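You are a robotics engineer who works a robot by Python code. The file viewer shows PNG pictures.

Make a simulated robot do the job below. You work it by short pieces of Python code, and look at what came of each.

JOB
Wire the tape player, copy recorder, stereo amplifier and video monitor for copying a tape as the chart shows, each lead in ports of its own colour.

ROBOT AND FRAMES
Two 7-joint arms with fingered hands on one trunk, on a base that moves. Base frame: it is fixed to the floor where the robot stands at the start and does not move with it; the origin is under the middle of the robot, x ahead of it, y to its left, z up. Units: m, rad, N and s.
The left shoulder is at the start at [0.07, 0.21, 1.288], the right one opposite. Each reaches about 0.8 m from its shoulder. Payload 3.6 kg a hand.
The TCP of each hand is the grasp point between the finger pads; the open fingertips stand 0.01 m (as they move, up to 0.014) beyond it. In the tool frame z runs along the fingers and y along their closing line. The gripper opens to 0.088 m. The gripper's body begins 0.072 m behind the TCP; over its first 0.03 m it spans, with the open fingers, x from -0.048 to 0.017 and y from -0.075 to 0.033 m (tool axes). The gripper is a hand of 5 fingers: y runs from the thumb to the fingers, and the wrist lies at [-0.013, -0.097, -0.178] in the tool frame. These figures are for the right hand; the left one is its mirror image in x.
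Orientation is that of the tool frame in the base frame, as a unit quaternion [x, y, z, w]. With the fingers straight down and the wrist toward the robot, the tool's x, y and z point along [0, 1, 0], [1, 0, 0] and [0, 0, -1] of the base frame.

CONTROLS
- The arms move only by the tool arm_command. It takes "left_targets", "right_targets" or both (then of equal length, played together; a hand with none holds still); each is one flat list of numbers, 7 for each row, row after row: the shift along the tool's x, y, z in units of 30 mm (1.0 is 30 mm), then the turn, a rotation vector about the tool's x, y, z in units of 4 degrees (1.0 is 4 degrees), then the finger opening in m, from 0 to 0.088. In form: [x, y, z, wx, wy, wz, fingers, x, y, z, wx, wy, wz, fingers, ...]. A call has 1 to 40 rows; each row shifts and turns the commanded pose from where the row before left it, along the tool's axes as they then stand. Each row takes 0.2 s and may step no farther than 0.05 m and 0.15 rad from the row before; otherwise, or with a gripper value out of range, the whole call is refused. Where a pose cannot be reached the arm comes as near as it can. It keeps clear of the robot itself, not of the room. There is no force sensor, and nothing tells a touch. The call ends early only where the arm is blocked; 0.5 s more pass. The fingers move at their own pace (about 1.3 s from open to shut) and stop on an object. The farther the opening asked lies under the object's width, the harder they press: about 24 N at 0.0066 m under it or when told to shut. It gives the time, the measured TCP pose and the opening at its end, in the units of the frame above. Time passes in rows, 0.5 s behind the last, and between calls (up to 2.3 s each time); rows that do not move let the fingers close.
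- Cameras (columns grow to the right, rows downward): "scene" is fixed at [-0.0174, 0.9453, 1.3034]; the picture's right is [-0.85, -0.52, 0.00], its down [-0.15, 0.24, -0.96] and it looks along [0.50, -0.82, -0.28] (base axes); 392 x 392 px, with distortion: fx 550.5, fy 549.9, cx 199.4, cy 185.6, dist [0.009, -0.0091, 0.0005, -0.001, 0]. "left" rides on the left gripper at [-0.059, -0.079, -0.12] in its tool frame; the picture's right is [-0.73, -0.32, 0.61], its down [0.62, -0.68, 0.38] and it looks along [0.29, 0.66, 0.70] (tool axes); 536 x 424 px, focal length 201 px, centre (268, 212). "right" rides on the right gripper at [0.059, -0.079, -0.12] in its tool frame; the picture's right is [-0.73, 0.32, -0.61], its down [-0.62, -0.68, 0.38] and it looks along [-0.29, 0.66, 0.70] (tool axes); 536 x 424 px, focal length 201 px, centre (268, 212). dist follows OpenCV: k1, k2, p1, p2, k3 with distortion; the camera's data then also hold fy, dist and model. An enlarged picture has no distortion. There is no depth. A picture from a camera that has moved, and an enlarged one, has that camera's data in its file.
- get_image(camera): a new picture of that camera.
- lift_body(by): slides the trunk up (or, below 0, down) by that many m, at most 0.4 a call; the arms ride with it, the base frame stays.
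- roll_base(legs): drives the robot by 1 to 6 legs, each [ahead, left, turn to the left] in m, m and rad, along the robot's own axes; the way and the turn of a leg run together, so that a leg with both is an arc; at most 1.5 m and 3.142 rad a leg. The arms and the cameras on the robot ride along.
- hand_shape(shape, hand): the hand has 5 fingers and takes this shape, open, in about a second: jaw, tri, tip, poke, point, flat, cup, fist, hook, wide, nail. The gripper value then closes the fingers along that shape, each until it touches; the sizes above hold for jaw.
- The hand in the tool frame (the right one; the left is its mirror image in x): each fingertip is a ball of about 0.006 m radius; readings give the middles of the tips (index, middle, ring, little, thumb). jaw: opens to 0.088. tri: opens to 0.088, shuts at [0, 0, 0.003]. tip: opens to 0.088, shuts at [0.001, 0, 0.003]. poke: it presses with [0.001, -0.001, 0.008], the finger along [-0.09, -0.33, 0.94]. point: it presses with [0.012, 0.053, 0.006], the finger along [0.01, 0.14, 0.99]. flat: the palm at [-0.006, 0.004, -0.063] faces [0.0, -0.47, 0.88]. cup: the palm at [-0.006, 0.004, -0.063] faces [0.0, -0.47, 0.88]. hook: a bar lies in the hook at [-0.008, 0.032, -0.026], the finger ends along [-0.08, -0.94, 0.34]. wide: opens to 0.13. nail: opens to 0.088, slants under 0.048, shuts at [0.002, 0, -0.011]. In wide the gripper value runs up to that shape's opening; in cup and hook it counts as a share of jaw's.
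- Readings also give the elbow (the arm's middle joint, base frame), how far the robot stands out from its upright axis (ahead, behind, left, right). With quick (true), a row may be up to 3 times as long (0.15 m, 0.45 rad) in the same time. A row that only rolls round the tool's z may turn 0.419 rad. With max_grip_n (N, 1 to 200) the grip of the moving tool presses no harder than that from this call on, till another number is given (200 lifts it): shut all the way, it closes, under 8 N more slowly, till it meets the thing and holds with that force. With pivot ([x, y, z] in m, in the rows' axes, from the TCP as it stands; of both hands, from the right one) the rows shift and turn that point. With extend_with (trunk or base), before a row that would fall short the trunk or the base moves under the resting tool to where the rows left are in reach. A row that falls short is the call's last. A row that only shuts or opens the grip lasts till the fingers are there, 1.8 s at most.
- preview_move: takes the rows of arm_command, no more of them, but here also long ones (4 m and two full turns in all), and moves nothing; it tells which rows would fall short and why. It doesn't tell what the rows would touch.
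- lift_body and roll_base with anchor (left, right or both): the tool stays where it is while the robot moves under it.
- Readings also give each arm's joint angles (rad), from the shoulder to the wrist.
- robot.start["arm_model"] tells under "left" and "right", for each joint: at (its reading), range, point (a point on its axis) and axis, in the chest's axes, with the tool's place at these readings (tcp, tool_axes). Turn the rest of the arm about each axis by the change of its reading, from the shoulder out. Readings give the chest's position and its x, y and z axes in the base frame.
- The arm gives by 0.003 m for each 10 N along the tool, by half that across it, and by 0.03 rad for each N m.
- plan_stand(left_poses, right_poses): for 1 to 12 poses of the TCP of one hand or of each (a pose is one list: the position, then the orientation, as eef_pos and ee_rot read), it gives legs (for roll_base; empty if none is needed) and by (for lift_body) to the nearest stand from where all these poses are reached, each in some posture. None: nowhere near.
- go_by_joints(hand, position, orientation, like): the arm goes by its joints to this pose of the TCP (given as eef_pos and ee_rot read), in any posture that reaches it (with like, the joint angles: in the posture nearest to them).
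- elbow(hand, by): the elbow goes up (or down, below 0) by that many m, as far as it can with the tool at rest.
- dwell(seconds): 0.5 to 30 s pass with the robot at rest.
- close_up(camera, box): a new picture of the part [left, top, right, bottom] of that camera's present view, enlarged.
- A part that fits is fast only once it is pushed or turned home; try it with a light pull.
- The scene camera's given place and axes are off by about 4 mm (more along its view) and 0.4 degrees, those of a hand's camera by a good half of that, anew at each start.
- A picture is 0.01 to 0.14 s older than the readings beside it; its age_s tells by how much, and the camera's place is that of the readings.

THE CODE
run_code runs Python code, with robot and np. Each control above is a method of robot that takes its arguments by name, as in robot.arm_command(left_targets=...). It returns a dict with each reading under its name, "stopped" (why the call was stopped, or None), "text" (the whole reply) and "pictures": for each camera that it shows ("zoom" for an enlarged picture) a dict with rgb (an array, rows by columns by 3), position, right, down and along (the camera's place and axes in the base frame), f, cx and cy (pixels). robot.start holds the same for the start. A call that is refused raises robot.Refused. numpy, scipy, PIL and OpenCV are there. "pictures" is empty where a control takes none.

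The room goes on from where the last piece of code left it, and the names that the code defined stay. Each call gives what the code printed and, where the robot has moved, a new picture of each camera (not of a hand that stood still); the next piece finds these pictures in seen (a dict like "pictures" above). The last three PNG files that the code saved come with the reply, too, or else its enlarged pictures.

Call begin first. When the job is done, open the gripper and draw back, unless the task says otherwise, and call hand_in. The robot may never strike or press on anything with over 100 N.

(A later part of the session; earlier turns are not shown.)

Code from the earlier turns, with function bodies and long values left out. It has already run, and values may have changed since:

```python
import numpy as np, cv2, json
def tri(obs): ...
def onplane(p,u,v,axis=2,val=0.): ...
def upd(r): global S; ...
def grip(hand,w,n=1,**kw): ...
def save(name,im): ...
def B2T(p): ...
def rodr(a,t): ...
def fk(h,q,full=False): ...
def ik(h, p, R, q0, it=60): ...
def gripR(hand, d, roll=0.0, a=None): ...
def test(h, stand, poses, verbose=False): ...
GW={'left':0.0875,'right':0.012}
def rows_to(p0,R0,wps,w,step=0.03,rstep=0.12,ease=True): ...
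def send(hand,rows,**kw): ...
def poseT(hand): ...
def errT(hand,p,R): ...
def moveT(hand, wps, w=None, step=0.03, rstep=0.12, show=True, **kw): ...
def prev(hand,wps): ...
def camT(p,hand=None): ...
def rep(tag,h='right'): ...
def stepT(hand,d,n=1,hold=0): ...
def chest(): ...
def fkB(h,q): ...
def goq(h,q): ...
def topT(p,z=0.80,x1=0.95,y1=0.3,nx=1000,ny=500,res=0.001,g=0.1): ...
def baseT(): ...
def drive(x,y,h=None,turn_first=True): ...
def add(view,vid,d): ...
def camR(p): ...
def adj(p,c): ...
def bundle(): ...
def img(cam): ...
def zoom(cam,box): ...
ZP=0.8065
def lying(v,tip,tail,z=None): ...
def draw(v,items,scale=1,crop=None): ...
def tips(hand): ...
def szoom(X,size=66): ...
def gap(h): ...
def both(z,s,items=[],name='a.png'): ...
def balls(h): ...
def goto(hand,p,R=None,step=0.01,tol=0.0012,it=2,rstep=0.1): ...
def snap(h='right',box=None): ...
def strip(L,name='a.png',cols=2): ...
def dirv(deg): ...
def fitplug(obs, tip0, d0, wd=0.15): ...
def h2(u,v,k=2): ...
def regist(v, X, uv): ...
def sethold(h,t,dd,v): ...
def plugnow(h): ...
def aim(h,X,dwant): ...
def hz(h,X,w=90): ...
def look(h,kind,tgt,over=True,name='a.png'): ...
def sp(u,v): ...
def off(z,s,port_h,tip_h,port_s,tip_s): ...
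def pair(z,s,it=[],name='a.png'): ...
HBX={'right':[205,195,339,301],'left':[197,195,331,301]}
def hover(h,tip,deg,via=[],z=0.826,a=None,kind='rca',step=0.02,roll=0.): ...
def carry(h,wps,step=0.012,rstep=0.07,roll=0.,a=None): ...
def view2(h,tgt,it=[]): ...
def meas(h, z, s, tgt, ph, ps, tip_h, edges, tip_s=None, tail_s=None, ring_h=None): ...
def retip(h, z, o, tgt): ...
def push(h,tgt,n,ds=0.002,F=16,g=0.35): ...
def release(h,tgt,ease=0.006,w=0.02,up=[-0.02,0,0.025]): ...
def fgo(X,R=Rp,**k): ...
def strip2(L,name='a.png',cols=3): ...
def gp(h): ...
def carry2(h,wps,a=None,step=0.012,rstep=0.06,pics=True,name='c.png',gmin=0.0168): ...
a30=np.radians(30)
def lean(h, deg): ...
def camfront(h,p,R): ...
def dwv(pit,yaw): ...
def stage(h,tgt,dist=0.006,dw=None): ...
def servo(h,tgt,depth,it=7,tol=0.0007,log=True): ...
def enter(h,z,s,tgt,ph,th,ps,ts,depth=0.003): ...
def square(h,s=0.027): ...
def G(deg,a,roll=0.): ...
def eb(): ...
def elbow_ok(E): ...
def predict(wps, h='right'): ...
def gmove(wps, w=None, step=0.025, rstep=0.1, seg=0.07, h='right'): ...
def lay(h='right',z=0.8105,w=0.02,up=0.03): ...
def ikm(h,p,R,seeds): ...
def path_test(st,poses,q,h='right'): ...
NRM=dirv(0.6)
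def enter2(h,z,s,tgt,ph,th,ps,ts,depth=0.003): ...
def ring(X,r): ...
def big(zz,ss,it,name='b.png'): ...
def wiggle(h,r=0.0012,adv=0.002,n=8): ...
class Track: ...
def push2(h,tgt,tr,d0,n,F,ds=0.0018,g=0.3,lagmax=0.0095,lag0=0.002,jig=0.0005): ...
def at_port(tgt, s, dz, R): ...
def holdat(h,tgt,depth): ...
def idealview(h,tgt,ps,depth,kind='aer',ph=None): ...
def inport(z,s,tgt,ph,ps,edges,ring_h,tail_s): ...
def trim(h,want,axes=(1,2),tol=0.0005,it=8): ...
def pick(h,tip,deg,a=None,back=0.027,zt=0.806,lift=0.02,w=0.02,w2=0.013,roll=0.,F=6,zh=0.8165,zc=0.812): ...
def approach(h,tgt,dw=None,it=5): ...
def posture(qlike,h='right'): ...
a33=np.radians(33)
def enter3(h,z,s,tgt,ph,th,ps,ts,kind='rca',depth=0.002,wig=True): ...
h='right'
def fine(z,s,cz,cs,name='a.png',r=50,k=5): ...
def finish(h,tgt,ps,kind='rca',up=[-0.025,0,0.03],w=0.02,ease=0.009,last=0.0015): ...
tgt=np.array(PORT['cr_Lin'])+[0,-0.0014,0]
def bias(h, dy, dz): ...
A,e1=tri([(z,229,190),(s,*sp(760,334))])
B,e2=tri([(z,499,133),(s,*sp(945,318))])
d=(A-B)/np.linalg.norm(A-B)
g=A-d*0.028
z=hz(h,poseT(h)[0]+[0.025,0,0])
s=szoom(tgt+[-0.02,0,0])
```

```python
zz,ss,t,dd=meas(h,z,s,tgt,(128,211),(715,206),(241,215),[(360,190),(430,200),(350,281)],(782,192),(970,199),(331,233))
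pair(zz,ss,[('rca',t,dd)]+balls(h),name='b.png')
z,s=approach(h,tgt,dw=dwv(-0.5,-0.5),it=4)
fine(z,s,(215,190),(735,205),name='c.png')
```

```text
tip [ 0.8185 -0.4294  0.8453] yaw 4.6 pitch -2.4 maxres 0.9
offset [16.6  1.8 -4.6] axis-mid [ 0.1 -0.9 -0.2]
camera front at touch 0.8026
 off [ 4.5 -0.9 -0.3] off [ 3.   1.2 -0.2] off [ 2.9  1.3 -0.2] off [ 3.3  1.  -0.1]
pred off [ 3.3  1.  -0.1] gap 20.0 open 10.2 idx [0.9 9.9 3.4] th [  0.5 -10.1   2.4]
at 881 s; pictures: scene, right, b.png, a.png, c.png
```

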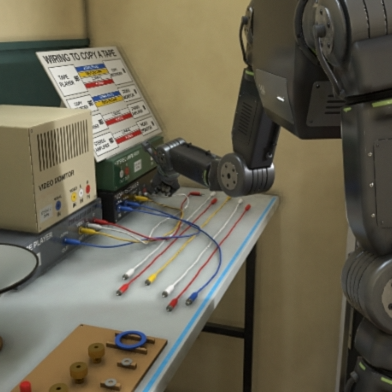

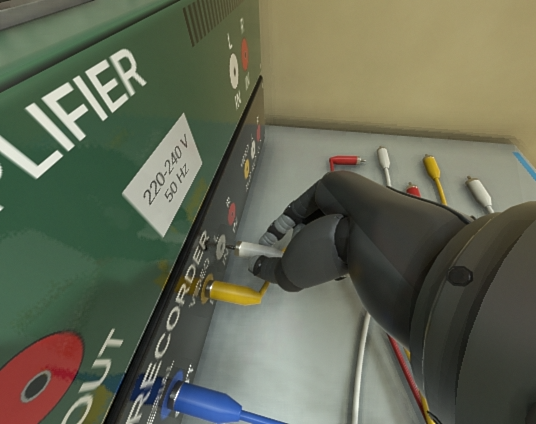

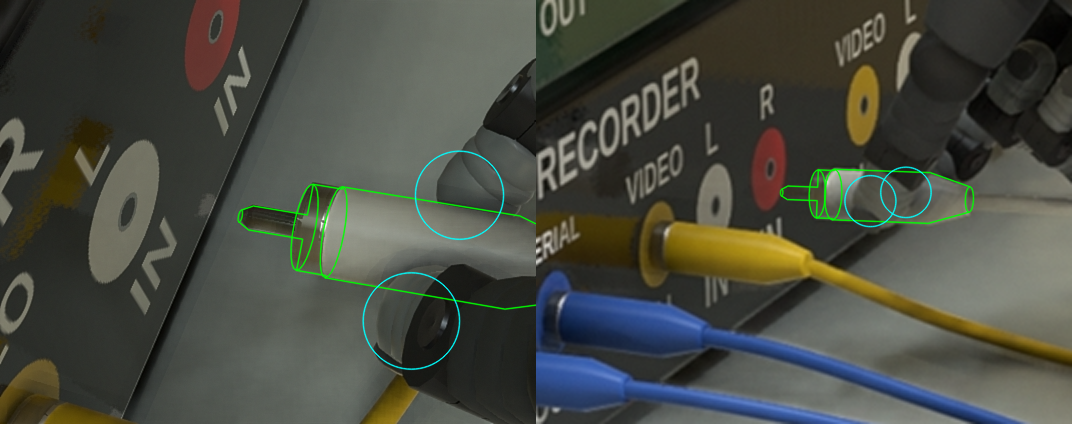

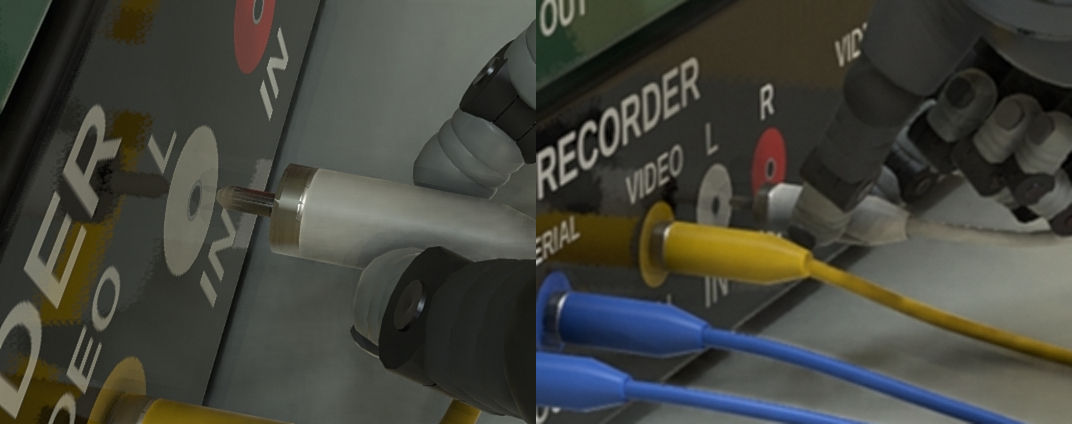

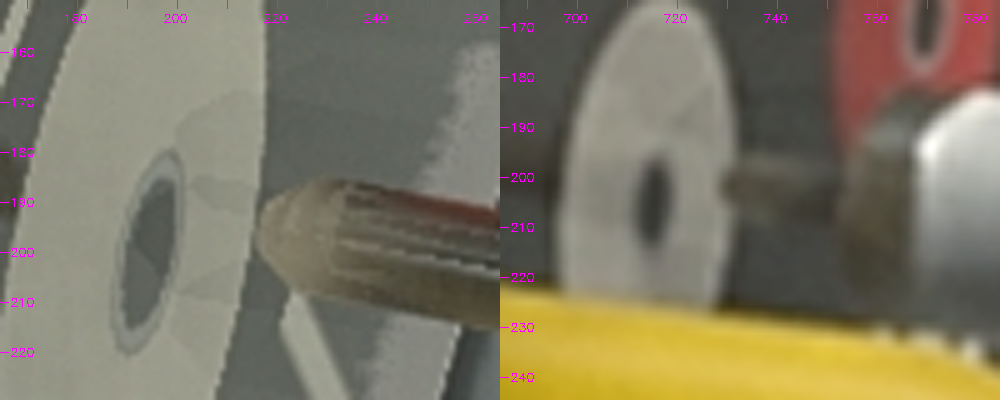

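```python
def push(h,tgt,n,ds=0.002,F=16,g=0.35,gmin=0.0155):
    if F:
        grip(h,0.0,n=1,max_grip_n=F);print('F',F,gap(h)[:18])
    for i in range(n):
        if gp(h)<gmin: print('ABORT',gap(h));return False
        e=tgt-plugnow(h)[0];lat=e-NRM*(e@NRM)
        stepT(h,NRM*ds+g*np.clip(lat,-0.003,0.003),n=1,hold=1);print(' off',np.round((tgt-plugnow(h)[0])*1000,1),gap(h)[:18])
    return True
z,s=enter3(h,z,s,tgt,(194.5,200),(218,196),(715,205),(729,201.5),kind='rca',depth=0.003,wig=False)
pair(z,s,name='b.png')
```

```text
port [ 0.8348 -0.4282  0.8409] [0.0004, 0.0004] tip [ 0.8314 -0.4289  0.8419] [0.0004, 0.0004] offset mm [ 3.3  0.7 -1. ]
 off [ 4.5 -0.7 -0.7] off [ 2.9 -0.4 -0.1]
[-1.7  0.  -1.5]
gap 20.0 open 10.1 idx [0.9 9.9 3.4] th [ -0.5 -10.    2.2] [ 0.8074 -0.427   0.8435]
at 883 s; pictures: scene, right, a.png, b.png
```

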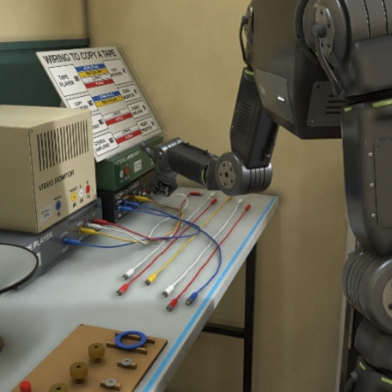

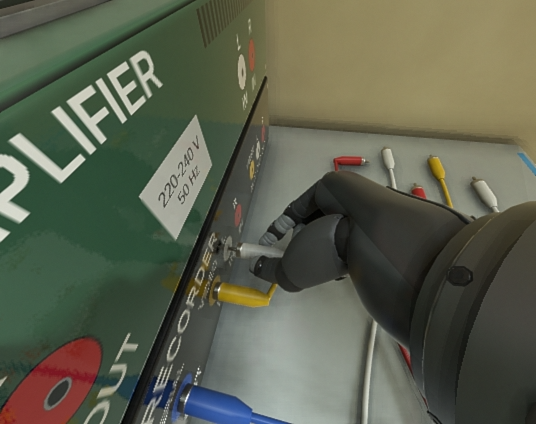

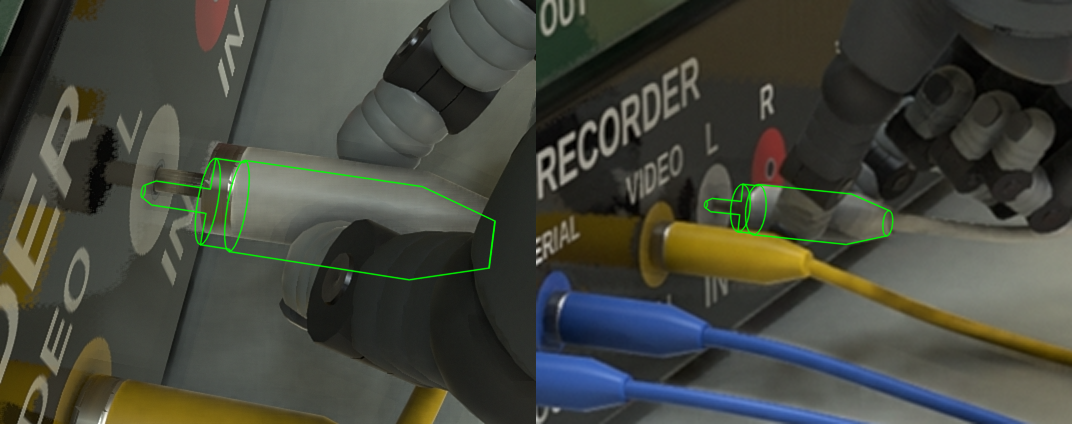

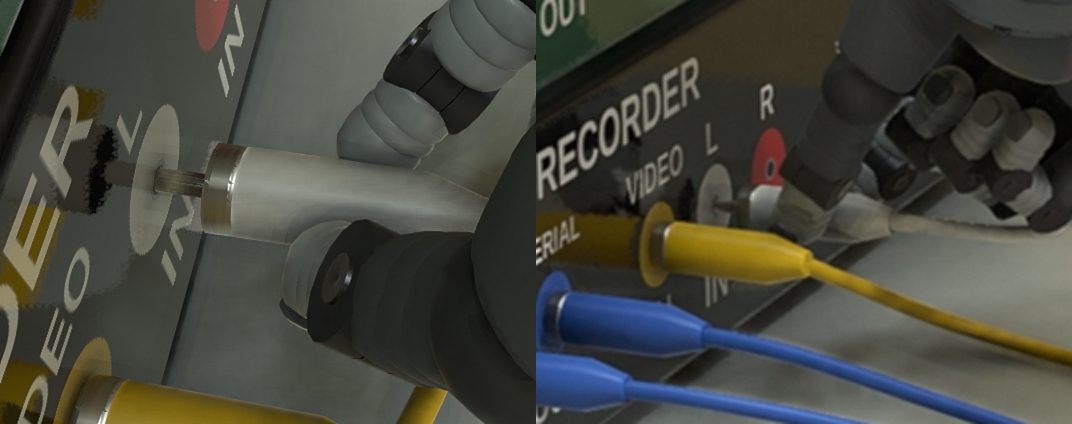

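```python
holdat(h,tgt,0.0023);bias(h,0.0006,-0.0006)
push(h,tgt,3,ds=0.002,F=None,gmin=0.0175)
z,s=idealview(h,tgt,(715,205),0.005,'rca');pair(z,s,name='b.png')
```

```text
off [-4.5 -0.1  0.3] gap 18.7 open 8.0 
 off [-4.8  0.7 -0.5] gap 18.7 open 8.7 
 off [-7.3 -0.2  1.5] gap 19.7 open 8.8 
gap 19.7 open 8.8 idx [0.9 9.9 3.4] th [-2.4 -9.4  1.6] [ 0.8124 -0.4263  0.8413]
at 886 s; pictures: scene, right, a.png, b.png
```

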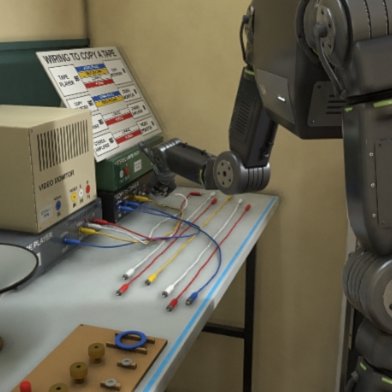

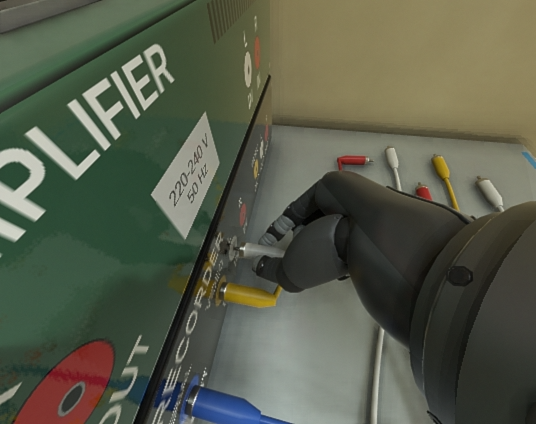

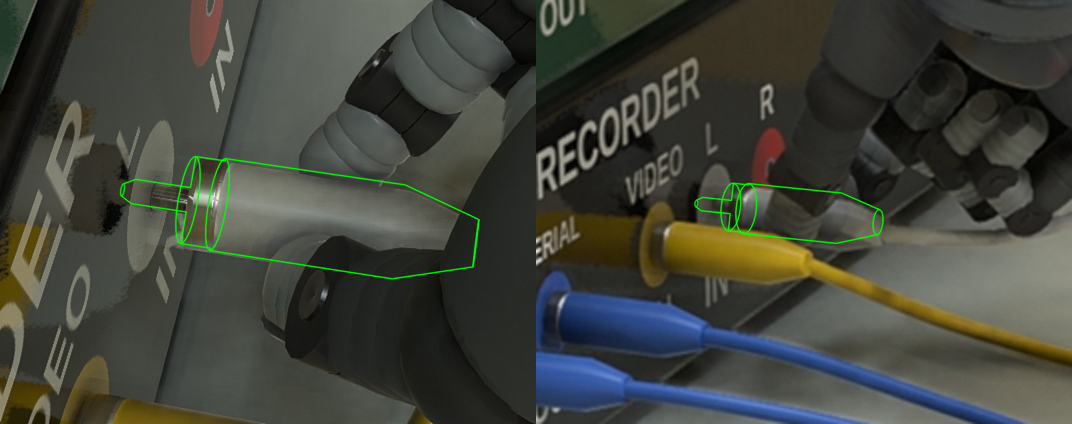

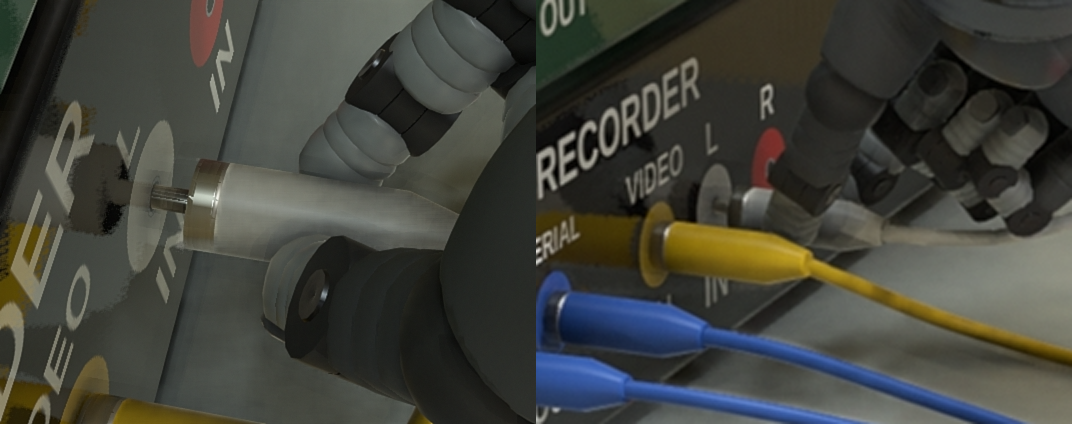

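```python
stepT(h,[0,0,0.001],n=1,hold=1);print(np.round((tgt-plugnow(h)[0])*1000,1),gap(h))
push(h,tgt,3,ds=0.0018,F=11,gmin=0.0165)
z,s=idealview(h,tgt,(715,205),0.009,'rca');pair(z,s,name='b.png')
```

```text
[-5.9  1.  -0.7] gap 19.7 open 8.8 idx [0.9 9.9 3.4] th [-2.4 -9.4  1.6]
F 11 gap 18.5 open 8.2 
 off [-6.4  1.2 -0.7] gap 18.6 open 8.3 
 off [-9.1 -0.6  0. ] gap 19.0 open 8.0 
 off [-9.9 -0.7 -1.3] gap 19.3 open 7.1 
gap 19.3 open 7.1 idx [-0.3 10.5  3.2] th [-2.6 -8.6  1.6] [ 0.815  -0.4257  0.8442]
at 888 s; pictures: scene, a.png, b.png
```

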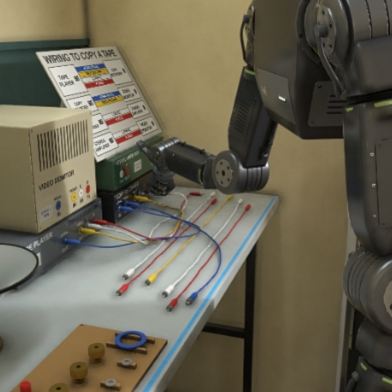

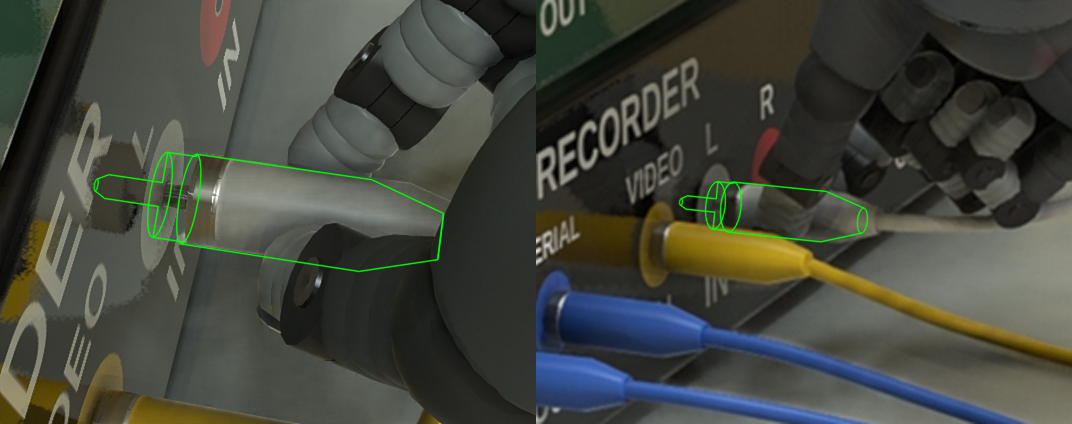

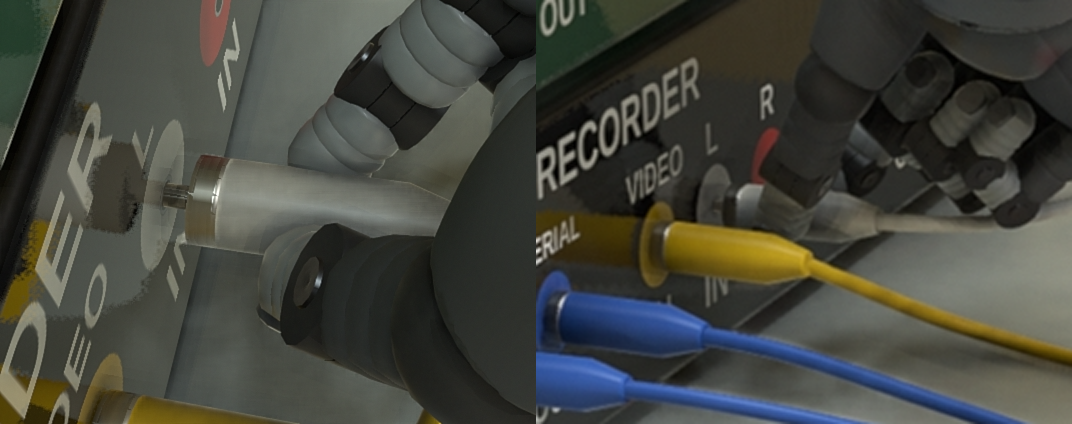

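```python
bias(h,0.0003,0.0005)
push(h,tgt,2,ds=0.002,F=16,gmin=0.015)
z,s=idealview(h,tgt,(715,205),0.009,'rca');pair(z,s,name='b.png')
```

```text
F 16 gap 18.1 open 7.1 
 off [-10.6  -0.4   0.3] gap 17.5 open 6.9 
 off [-14.2  -0.4   0.2] gap 17.5 open 7.7 
gap 17.5 open 7.7 idx [-0.1  9.5  3.6] th [-2.8 -7.5  0.5] [ 0.8193 -0.4258  0.8432]
at 890 s; pictures: scene, right, a.png, b.png
```

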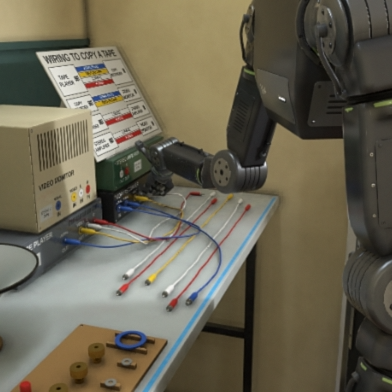

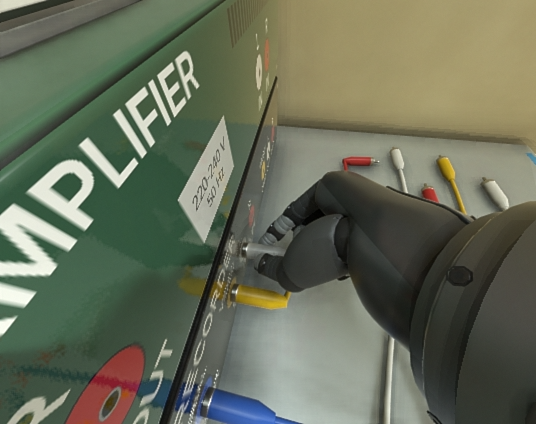

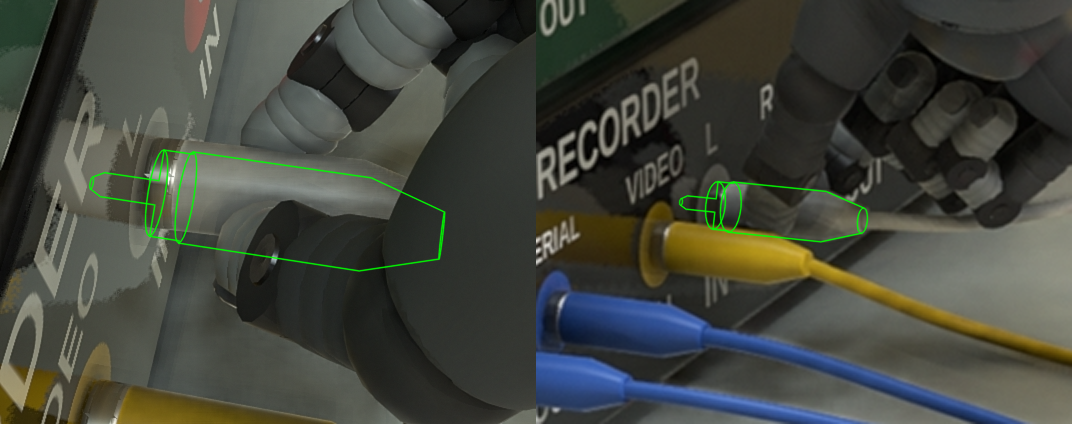

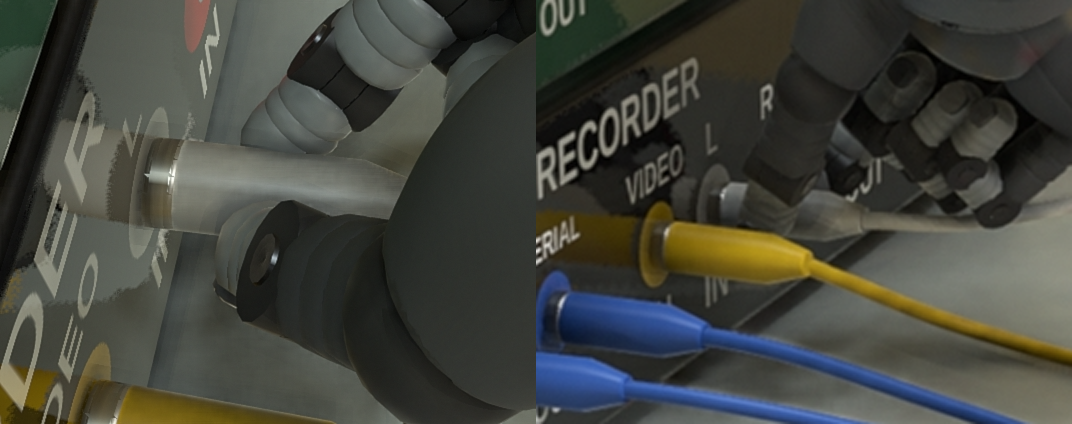

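```python
z,s=finish(h,tgt,(715,205),w=0.018,last=0.001,ease=0.010)
gmove([([0.73,-0.50,0.885],G(3,18))],w=0.02)
upd(robot.dwell(seconds=0.5))
v=img(h);save('a.png',topT(v,z=0.803,x1=0.88,y1=-0.25,nx=860,ny=600,res=0.0005,g=0.05))
```

```text
[-14.4  -0.5  -0.1] gap 17.5 open 7.7 idx [-0.1  9.5  3.6] th [-2.8 -7.5  0.5]
eased [-12.3  -0.2   2.2]
at [ 0.7299 -0.5013  0.8839] [-0.1 -1.3 -1.1] [ 0.   0.2 -0.2] elbow [ 0.4237 -0.2407  1.0167] [-0.162, 0.269, 1.103, 1.621, -0.101, -1.178, 1.072]
at 898 s; pictures: scene, right, b.png, a.png
```

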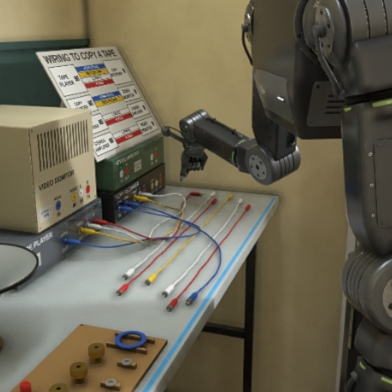

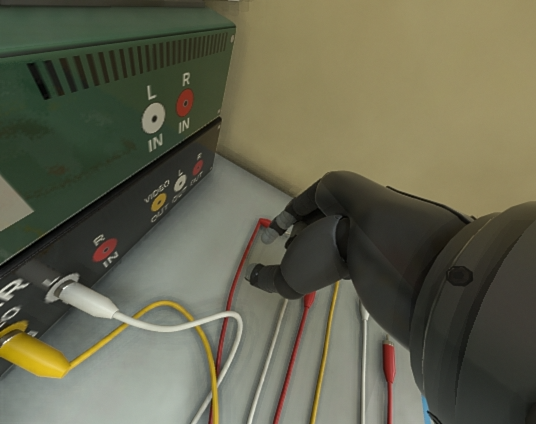

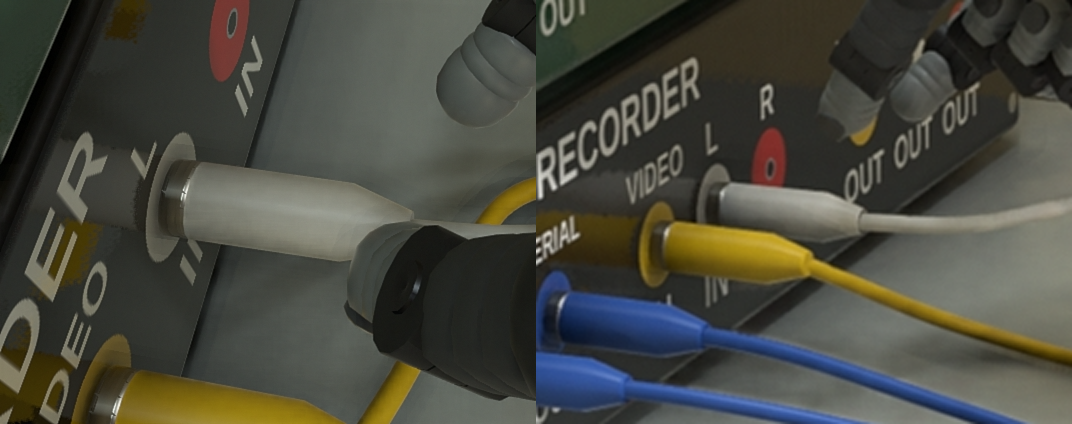

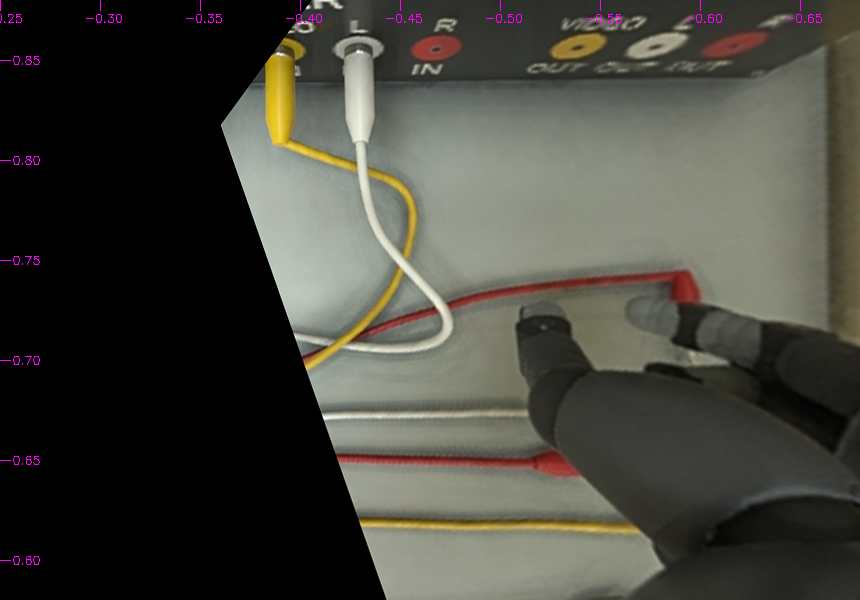

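```python
r=upd(robot.lift_body(by=-0.04,anchor='right'));print(r['stopped'],chest()[0],poseT(h)[0]);eb()
a=np.array([0.697,-0.598,ZP]);d=dirv(-172)
g=a-d*0.025
wps=[([0.72,-0.56,0.86],G(10,12)),([g[0],g[1],0.828],G(10,8))]
predict(wps);gmove(wps,w=0.02)
upd(robot.dwell(seconds=0.5))
z=zoom(h,HBX[h]);s=szoom(np.array([g[0],g[1],0.81]));pair(z,s,[('rca',a,d)]+balls(h))
```

```text
None [0.2389 0.0864 1.2652] [ 0.7303 -0.5019  0.8839]
elbow [ 0.4253 -0.2501  0.9838] [-0.169, 0.298, 1.121, 1.723, -0.072, -1.3, 1.044]
  pred [ 0.72 -0.56  0.86] q [-0.24  0.45  1.15  1.44  0.08 -1.16  0.87] err 0.000 elbow [ 0.43 -0.29  1.01] 
  pred [ 0.722 -0.595  0.828] q [-0.2   0.56  1.12  1.16  0.06 -1.03  0.84] err 0.000 elbow [ 0.45 -0.31  1.02] 
at [ 0.7228 -0.5937  0.8278] [ 1.   0.8 -0.2] [0.2 0.2 0.1] elbow [ 0.4523 -0.3099  1.0195] [-0.204, 0.548, 1.136, 1.185, 0.058, -1.044, 0.831]
at 902 s; pictures: scene, right, left, a.png
```

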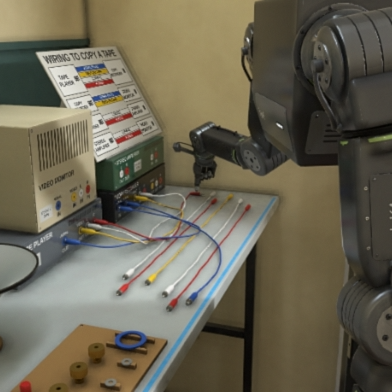

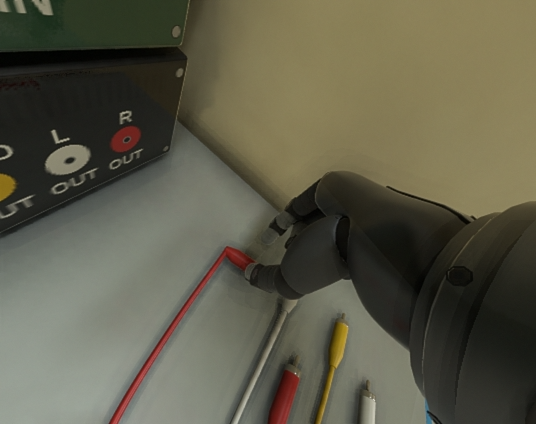

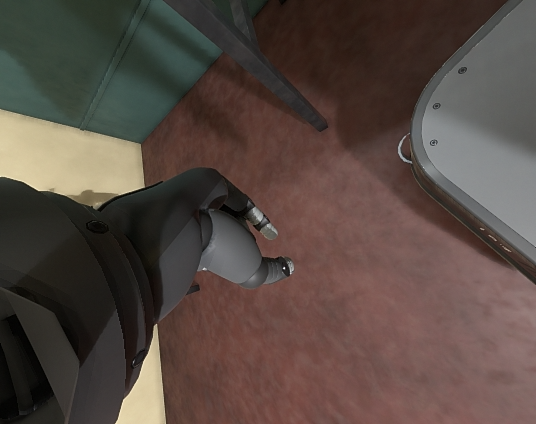

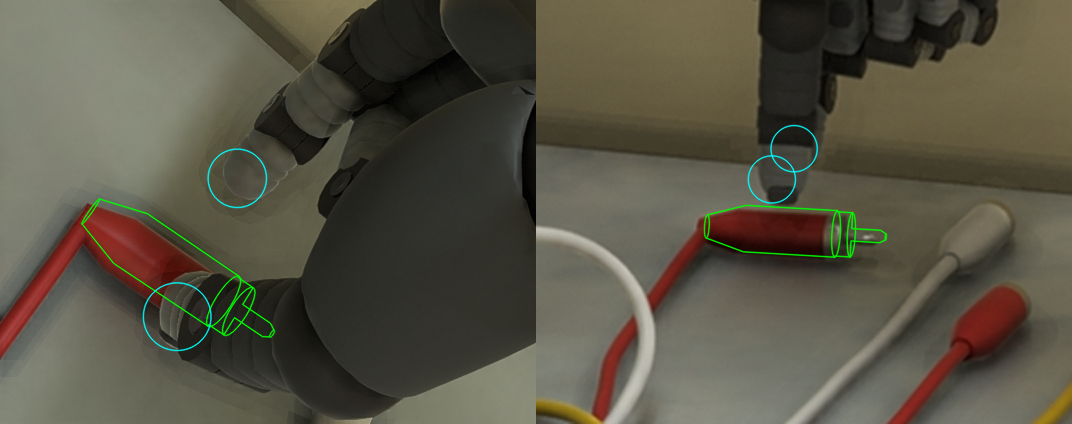

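```python
b=onplane(z,86,215,2,ZP);m=onplane(z,183,288,2,ZP);d=(m-b)/np.linalg.norm(m-b);a=b+d*0.047;deg=np.degrees(np.arctan2(d[1],d[0]));print(a,deg)
hd=(deg+180+180)%360-180
z,s=pick(h,(a[0],a[1]),hd,a=np.radians(6),back=-0.026,zt=0.805,w=0.02,w2=0.015,F=6,lift=0.014)
if gp(h)>0.0175:
    wps=[([0.725,-0.58,0.828],40,0,np.radians(4)),([0.71,-0.56,0.828],72,0,np.radians(0)),([0.695,-0.535,0.828],102,0,np.radians(-2)),([0.69,-0.515,0.828],128,0,np.radians(-5)),([0.712,-0.525,0.822],150,0,np.radians(-9))]
    predict([(w[0],gripR(h,dirv(w[1]),0,a=w[3])) for w in wps])
```

```text
[ 0.6968 -0.594   0.8065] -175.30144233926623
right at [ 0.723  -0.5918  0.8157] err [ 0.3  0.1 -0.8] [-0.2 -0.  -0.1] [-0.143, 0.553, 1.101, 1.129, -0.072, -1.07, 0.949]
near [ 0.7236 -0.5912  0.8127] gap 21.1 open 12.8 idx [1.6 9.6 3.3] th [  0.  -11.4   1.8]
down [ 0.7233 -0.5908  0.8101] gap 27.7 open 15.8 idx [-0.6 14.1  2.7] th [ -0.2 -13.6   2.5] balls [0.8074 0.8075]
shut [ 0.7225 -0.5912  0.8096] gap 20.1 open 6.7 idx [1.6 9.5 4.6] th [ -0.5 -10.3   2.2] balls [0.8053 0.8073]
up [ 0.7224 -0.5908  0.822 ] gap 20.3 open 6.7 idx [2.4 9.7 3.8] th [ -0.5 -10.3   2.2]
  pred [ 0.725 -0.58   0.828] q [-0.38  0.59  1.08  1.17  0.5  -0.9   0.29] err 0.000 elbow [ 0.42 -0.33  1.04] 
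  pred [ 0.71  -0.56   0.828] q [-0.55  0.63  1.05  1.16  1.04 -0.85 -0.42] err 0.000 elbow [ 0.39 -0.36  1.06] 
  pred [ 0.695 -0.535  0.828] q [-0.59  0.66  1.05  1.08  1.4  -1.02 -1.1 ] err 0.000 elbow [ 0.39 -0.37  1.07] 
  pred [ 0.69  -0.515  0.828] q [-0.57  0.73  1.02  0.98  1.53 -1.23 -1.57] err 0.000 elbow [ 0.41 -0.37  1.08] 
  pred [ 0.712 -0.525  0.822] q [-0.28  0.97  0.82  0.44  1.56 -1.41 -2.16] err 0.000 elbow [ 0.5  -0.38  1.11]
at 909 s; pictures: scene, right, b.png
```

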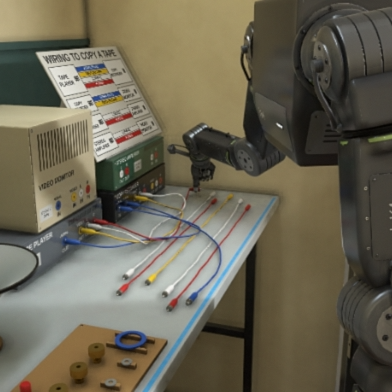

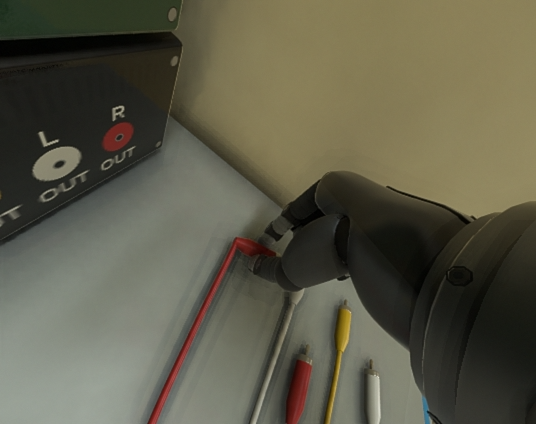

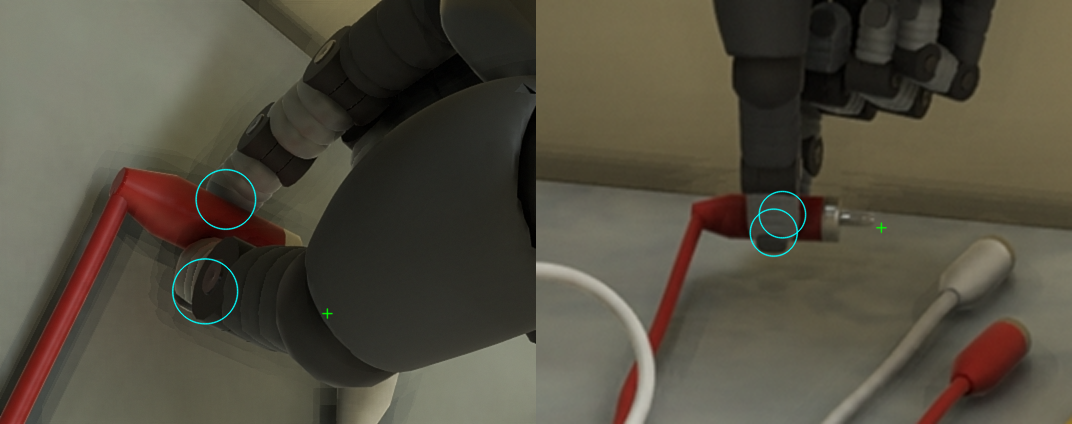

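```python
wps[-1]=([0.708,-0.522,0.822],146,0,np.radians(-9))
ok=carry2(h,wps,step=0.012,rstep=0.08)
eb()
if ok:
    lay(z=0.811,w=0.02,up=0.025)
    upd(robot.dwell(seconds=0.5));z=zoom(h,HBX[h]);s=szoom(np.array([0.71,-0.52,0.81]));pair(z,s);v=img(h)
```

```text
[ 0.7259 -0.5795  0.8314] 40 gap 20.1 open 6.8  [-0.377, 0.59, 1.098, 1.192, 0.506, -0.911, 0.278]
[ 0.709  -0.5605  0.8277] 72 gap 20.1 open 6.8  [-0.543, 0.623, 1.065, 1.164, 1.031, -0.866, -0.438]
[ 0.6959 -0.5352  0.8279] 102 gap 20.1 open 6.8  [-0.581, 0.654, 1.073, 1.093, 1.372, -1.04, -1.096]
[ 0.6899 -0.5149  0.8277] 128 gap 20.1 open 6.8  [-0.597, 0.73, 1.016, 1.002, 1.553, -1.218, -1.562]
[ 0.7083 -0.5214  0.8204] 146 gap 20.1 open 6.8  [-0.485, 0.915, 0.812, 0.67, 1.728, -1.311, -2.009]
elbow [ 0.4662 -0.3874  1.1032] [-0.485, 0.915, 0.812, 0.67, 1.728, -1.311, -2.009]
at 924 s; pictures: scene, right, c.png, a.png
```

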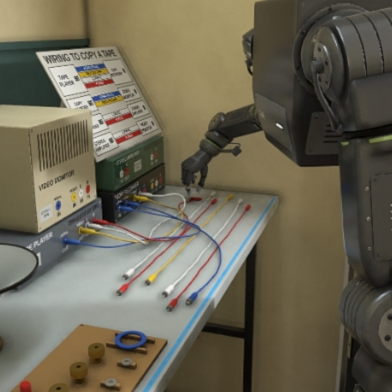

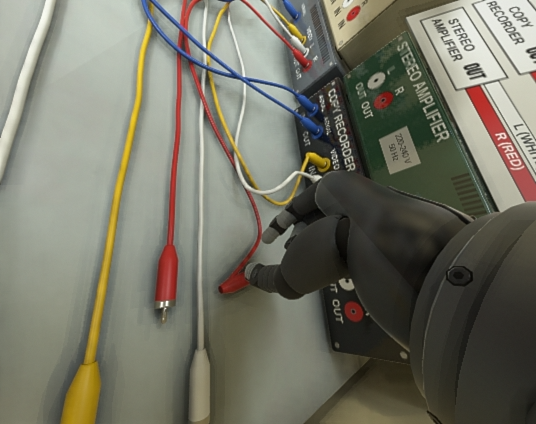

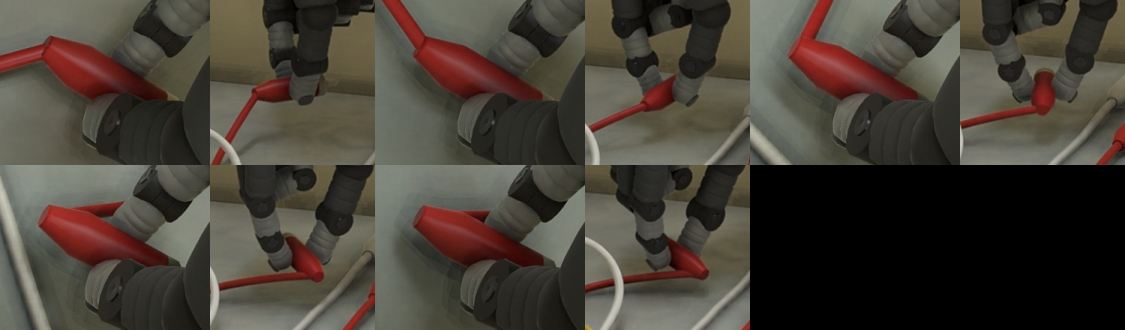

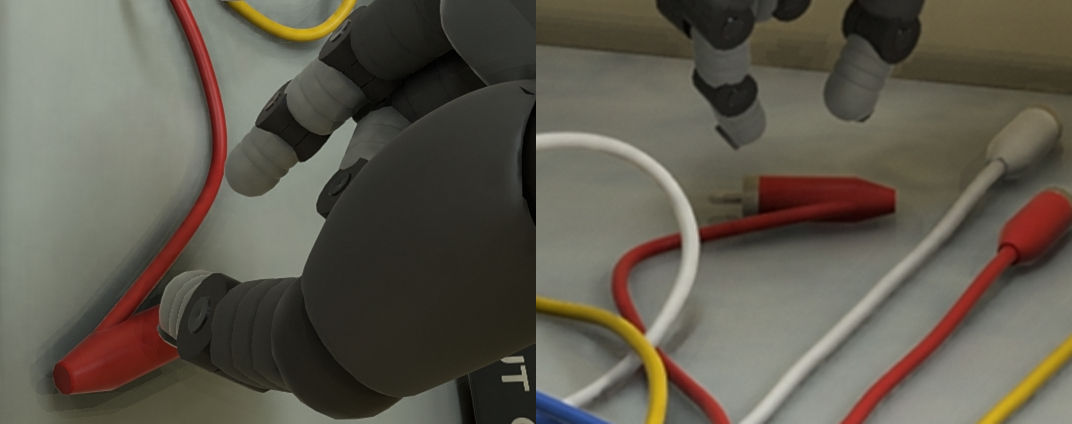

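```python
A=onplane(s,*sp(708,200),2,ZP);B=onplane(z,63,378,2,ZP);print(A,B,np.linalg.norm(A-B));d=(A-B)/np.linalg.norm(A-B);deg=np.degrees(np.arctan2(d[1],d[0]));print(deg)
gmove([([0.70,-0.50,0.88],G(120,0)),([0.70,-0.52,0.885],G(60,8)),([0.69,-0.535,0.87],G(12,22))],w=0.018)
r=upd(robot.lift_body(by=0.04,anchor='right'));print(r['stopped'],chest()[0],poseT(h)[0]);eb()
gmove([([0.685,-0.545,0.845],G(10,30))],w=0.018)
upd(robot.dwell(seconds=0.5));z=zoom(h,[185,195,319,301]);s=szoom(np.array([0.71,-0.53,0.81]));pair(z,s,[('rca',A,d)])
```

```text
[ 0.7341 -0.5322  0.8065] [ 0.689  -0.5447  0.8065] 0.04674222501821313
15.49967462821552
at [ 0.6892 -0.5351  0.8705] [-0.8 -0.1  0.5] [0.1 0.3 0.2] elbow [ 0.3501 -0.2941  1.0091] [-0.492, 0.333, 1.152, 1.669, 0.312, -1.04, 1.002]
None [0.239  0.0858 1.3038] [ 0.6889 -0.5348  0.8702]
elbow [ 0.3542 -0.2851  1.047 ] [-0.457, 0.314, 1.11, 1.555, 0.276, -0.92, 0.995]
at [ 0.6857 -0.5447  0.8443] [ 0.7  0.3 -0.7] [-0.3 -0.1 -0.1] elbow [ 0.3558 -0.2734  1.0377] [-0.436, 0.276, 1.138, 1.435, 0.356, -0.698, 0.976]
at 937 s; pictures: scene, right, left, a.png
```

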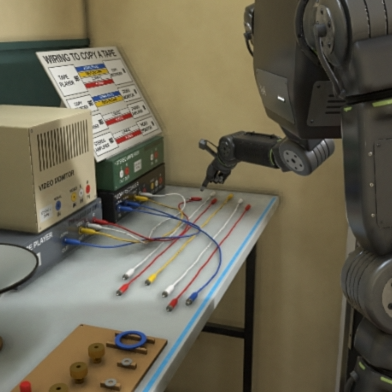

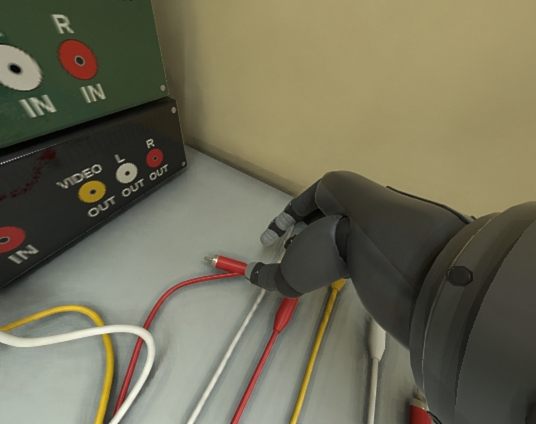

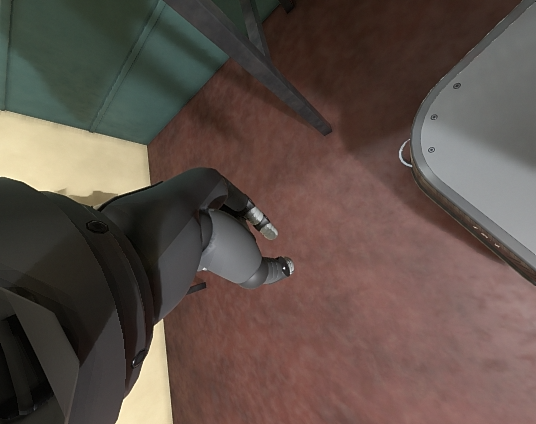

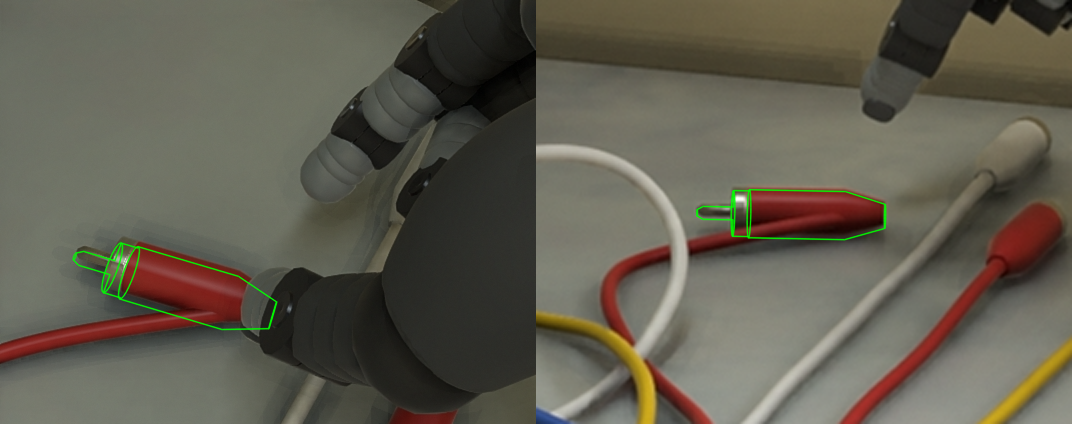

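```python
A=onplane(z,75,253,2,ZP);print(A);deg=14;d=dirv(deg);R=G(deg,31)
GW[h]=0.015;grip(h,0.015)
g0=A+d*0.001
moveT(h,[([g0[0],g0[1],0.835],R)],step=0.012);goto(h,[g0[0],g0[1],0.8165],R,step=0.008)
stepT(h,[0,0,0.8105-poseT(h)[0][2]],n=2,hold=1);print(poseT(h)[0],gap(h))
L=[snap(h,HBX[h])]
for k in range(2):
    stepT(h,-d*0.014,n=4,hold=1);print(poseT(h)[0],gap(h));L.append(snap(h,HBX[h]))
strip2(L,'c.png')
z=zoom(h,HBX[h]);s=szoom(np.array([0.71,-0.53,0.81]));pair(z,s,[('rca',A,d)])
```

```text
[ 0.7344 -0.5329  0.8065]
right at [ 0.7361 -0.5327  0.8375] err mm [ 0.7 -0.   2.5] deg [-0.   0.  -0.1] q [-0.356, 0.361, 1.065, 1.316, 0.377, -0.654, 0.934]
right at [ 0.7356 -0.5346  0.8159] err [ 0.2 -2.  -0.6] [-0.   0.  -0.1] [-0.33, 0.368, 1.047, 1.23, 0.377, -0.588, 0.915]
[ 0.7363 -0.5323  0.8116] gap 27.3 open 13.8 idx [ 0.7 13.9  4.5] th [  0.1 -13.4   3.2]
[ 0.7221 -0.5347  0.8107] gap 29.3 open 14.1 idx [ 0.7 13.9  4.5] th [  0.2 -15.3   2.7]
[ 0.709  -0.5391  0.8111] gap 27.4 open 13.8 idx [ 0.7 13.9  4.5] th [  0.1 -13.5   3.7]
at 944 s; pictures: scene, right, c.png, a.png
```

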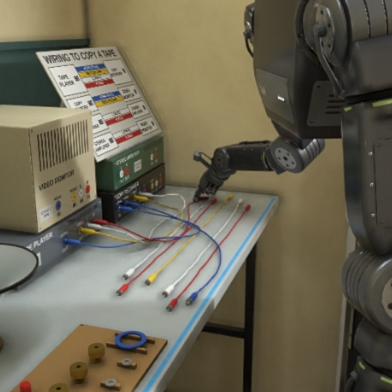

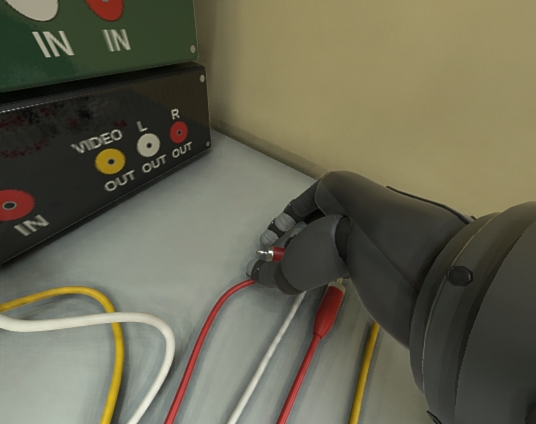

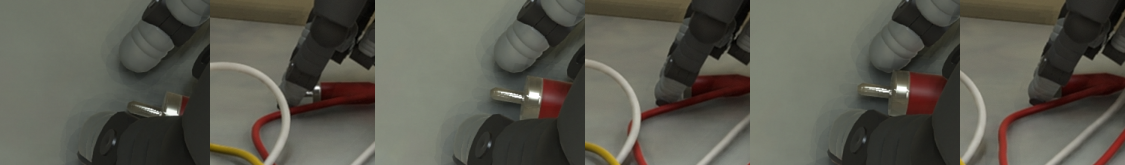

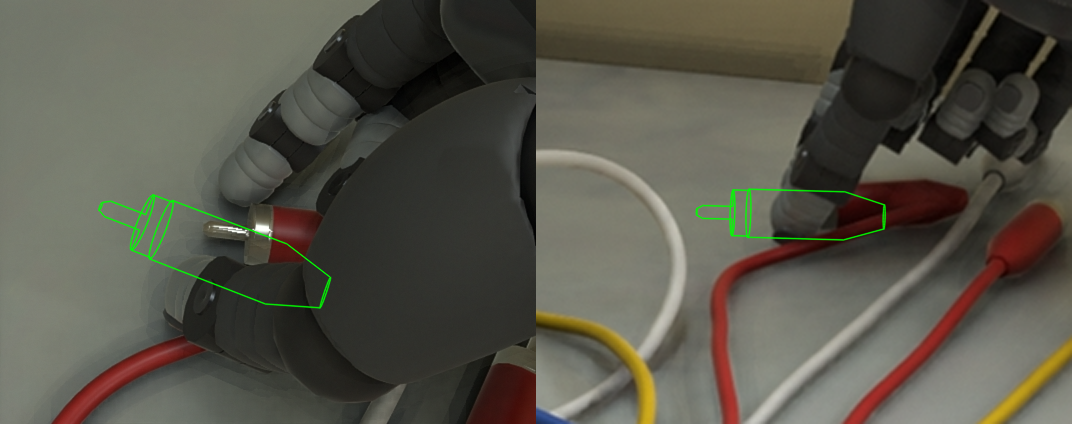

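```python
T0=onplane(z,205,229,2,ZP);M0=onplane(z,300,238,2,ZP);d=(T0-M0)/np.linalg.norm(T0-M0);print(T0,np.degrees(np.arctan2(d[1],d[0])),tips(h))
stepT(h,[-0.002,-0.002,-0.001],n=1,hold=1)
GW[h]=0;grip(h,0.0,max_grip_n=6);upd(robot.dwell(seconds=0.6));print(poseT(h)[0],gap(h))
L=[snap(h,HBX[h])]
moveT(h,[([0.715,-0.54,0.815],G(14,31)),([0.745,-0.555,0.815],G(8,31))],step=0.006);print(gap(h));L.append(snap(h,HBX[h]))
strip2(L,'c.png')
```

```text
[ 0.7149 -0.5414  0.8065] 31.443874846517897 (array([ 0.7151, -0.5519,  0.8076]), array([ 0.7077, -0.5256,  0.808 ]))
[ 0.7074 -0.5406  0.8101] gap 6.7 open 0.2 idx [2.3 2.3 3.3] th [ 0.6 -4.   1.8]
right at [ 0.7437 -0.555   0.814 ] err mm [-1.3 -0.  -1. ] deg [0.4 0.1 0.1] q [-0.239, 0.407, 1.096, 1.129, 0.26, -0.597, 0.983]
gap 6.3 open 0.2 idx [2.3 0.5 2.9] th [-2.1 -4.   2.5]
at 950 s; pictures: scene, right, c.png
```

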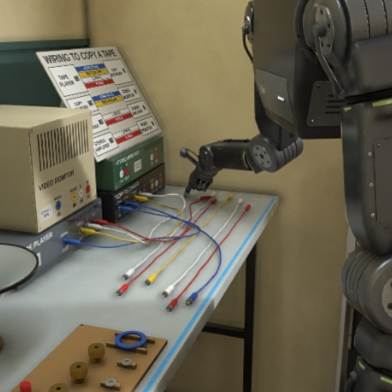

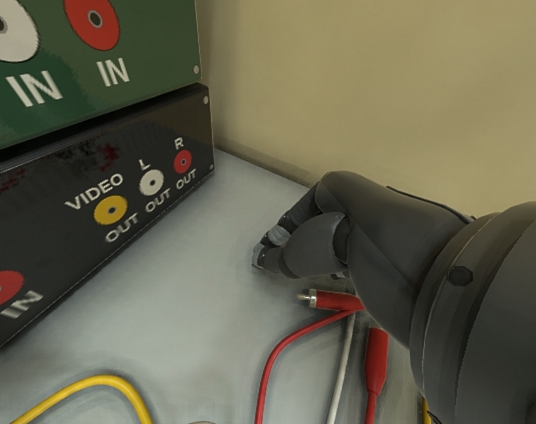

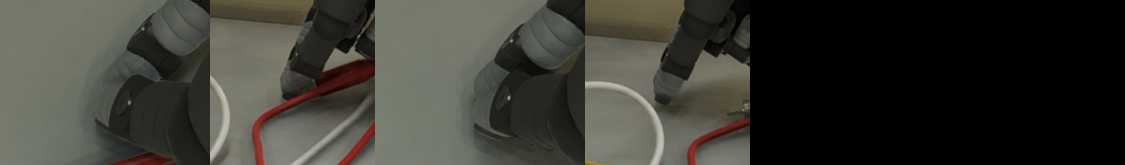

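```python
gmove([([0.72,-0.56,0.845],G(10,25)),([0.655,-0.575,0.85],G(10,20))],w=0.016)
upd(robot.dwell(seconds=0.5))
v=img(h);z=zoom(h,[150,215,284,321]);s=szoom(np.array([0.69,-0.54,0.81]));pair(z,s)
save('b.png',topT(v,z=0.805,x1=0.80,y1=-0.38,nx=900,ny=700,res=0.0003,g=0.02))
```

```text
at [ 0.6551 -0.5749  0.851 ] [0.1 0.1 1. ] [-0.3 -0.2  0.1] elbow [ 0.3505 -0.2935  1.0516] [-0.492, 0.339, 1.164, 1.415, 0.332, -0.831, 0.93]
at 955 s; pictures: scene, right, a.png, b.png
```

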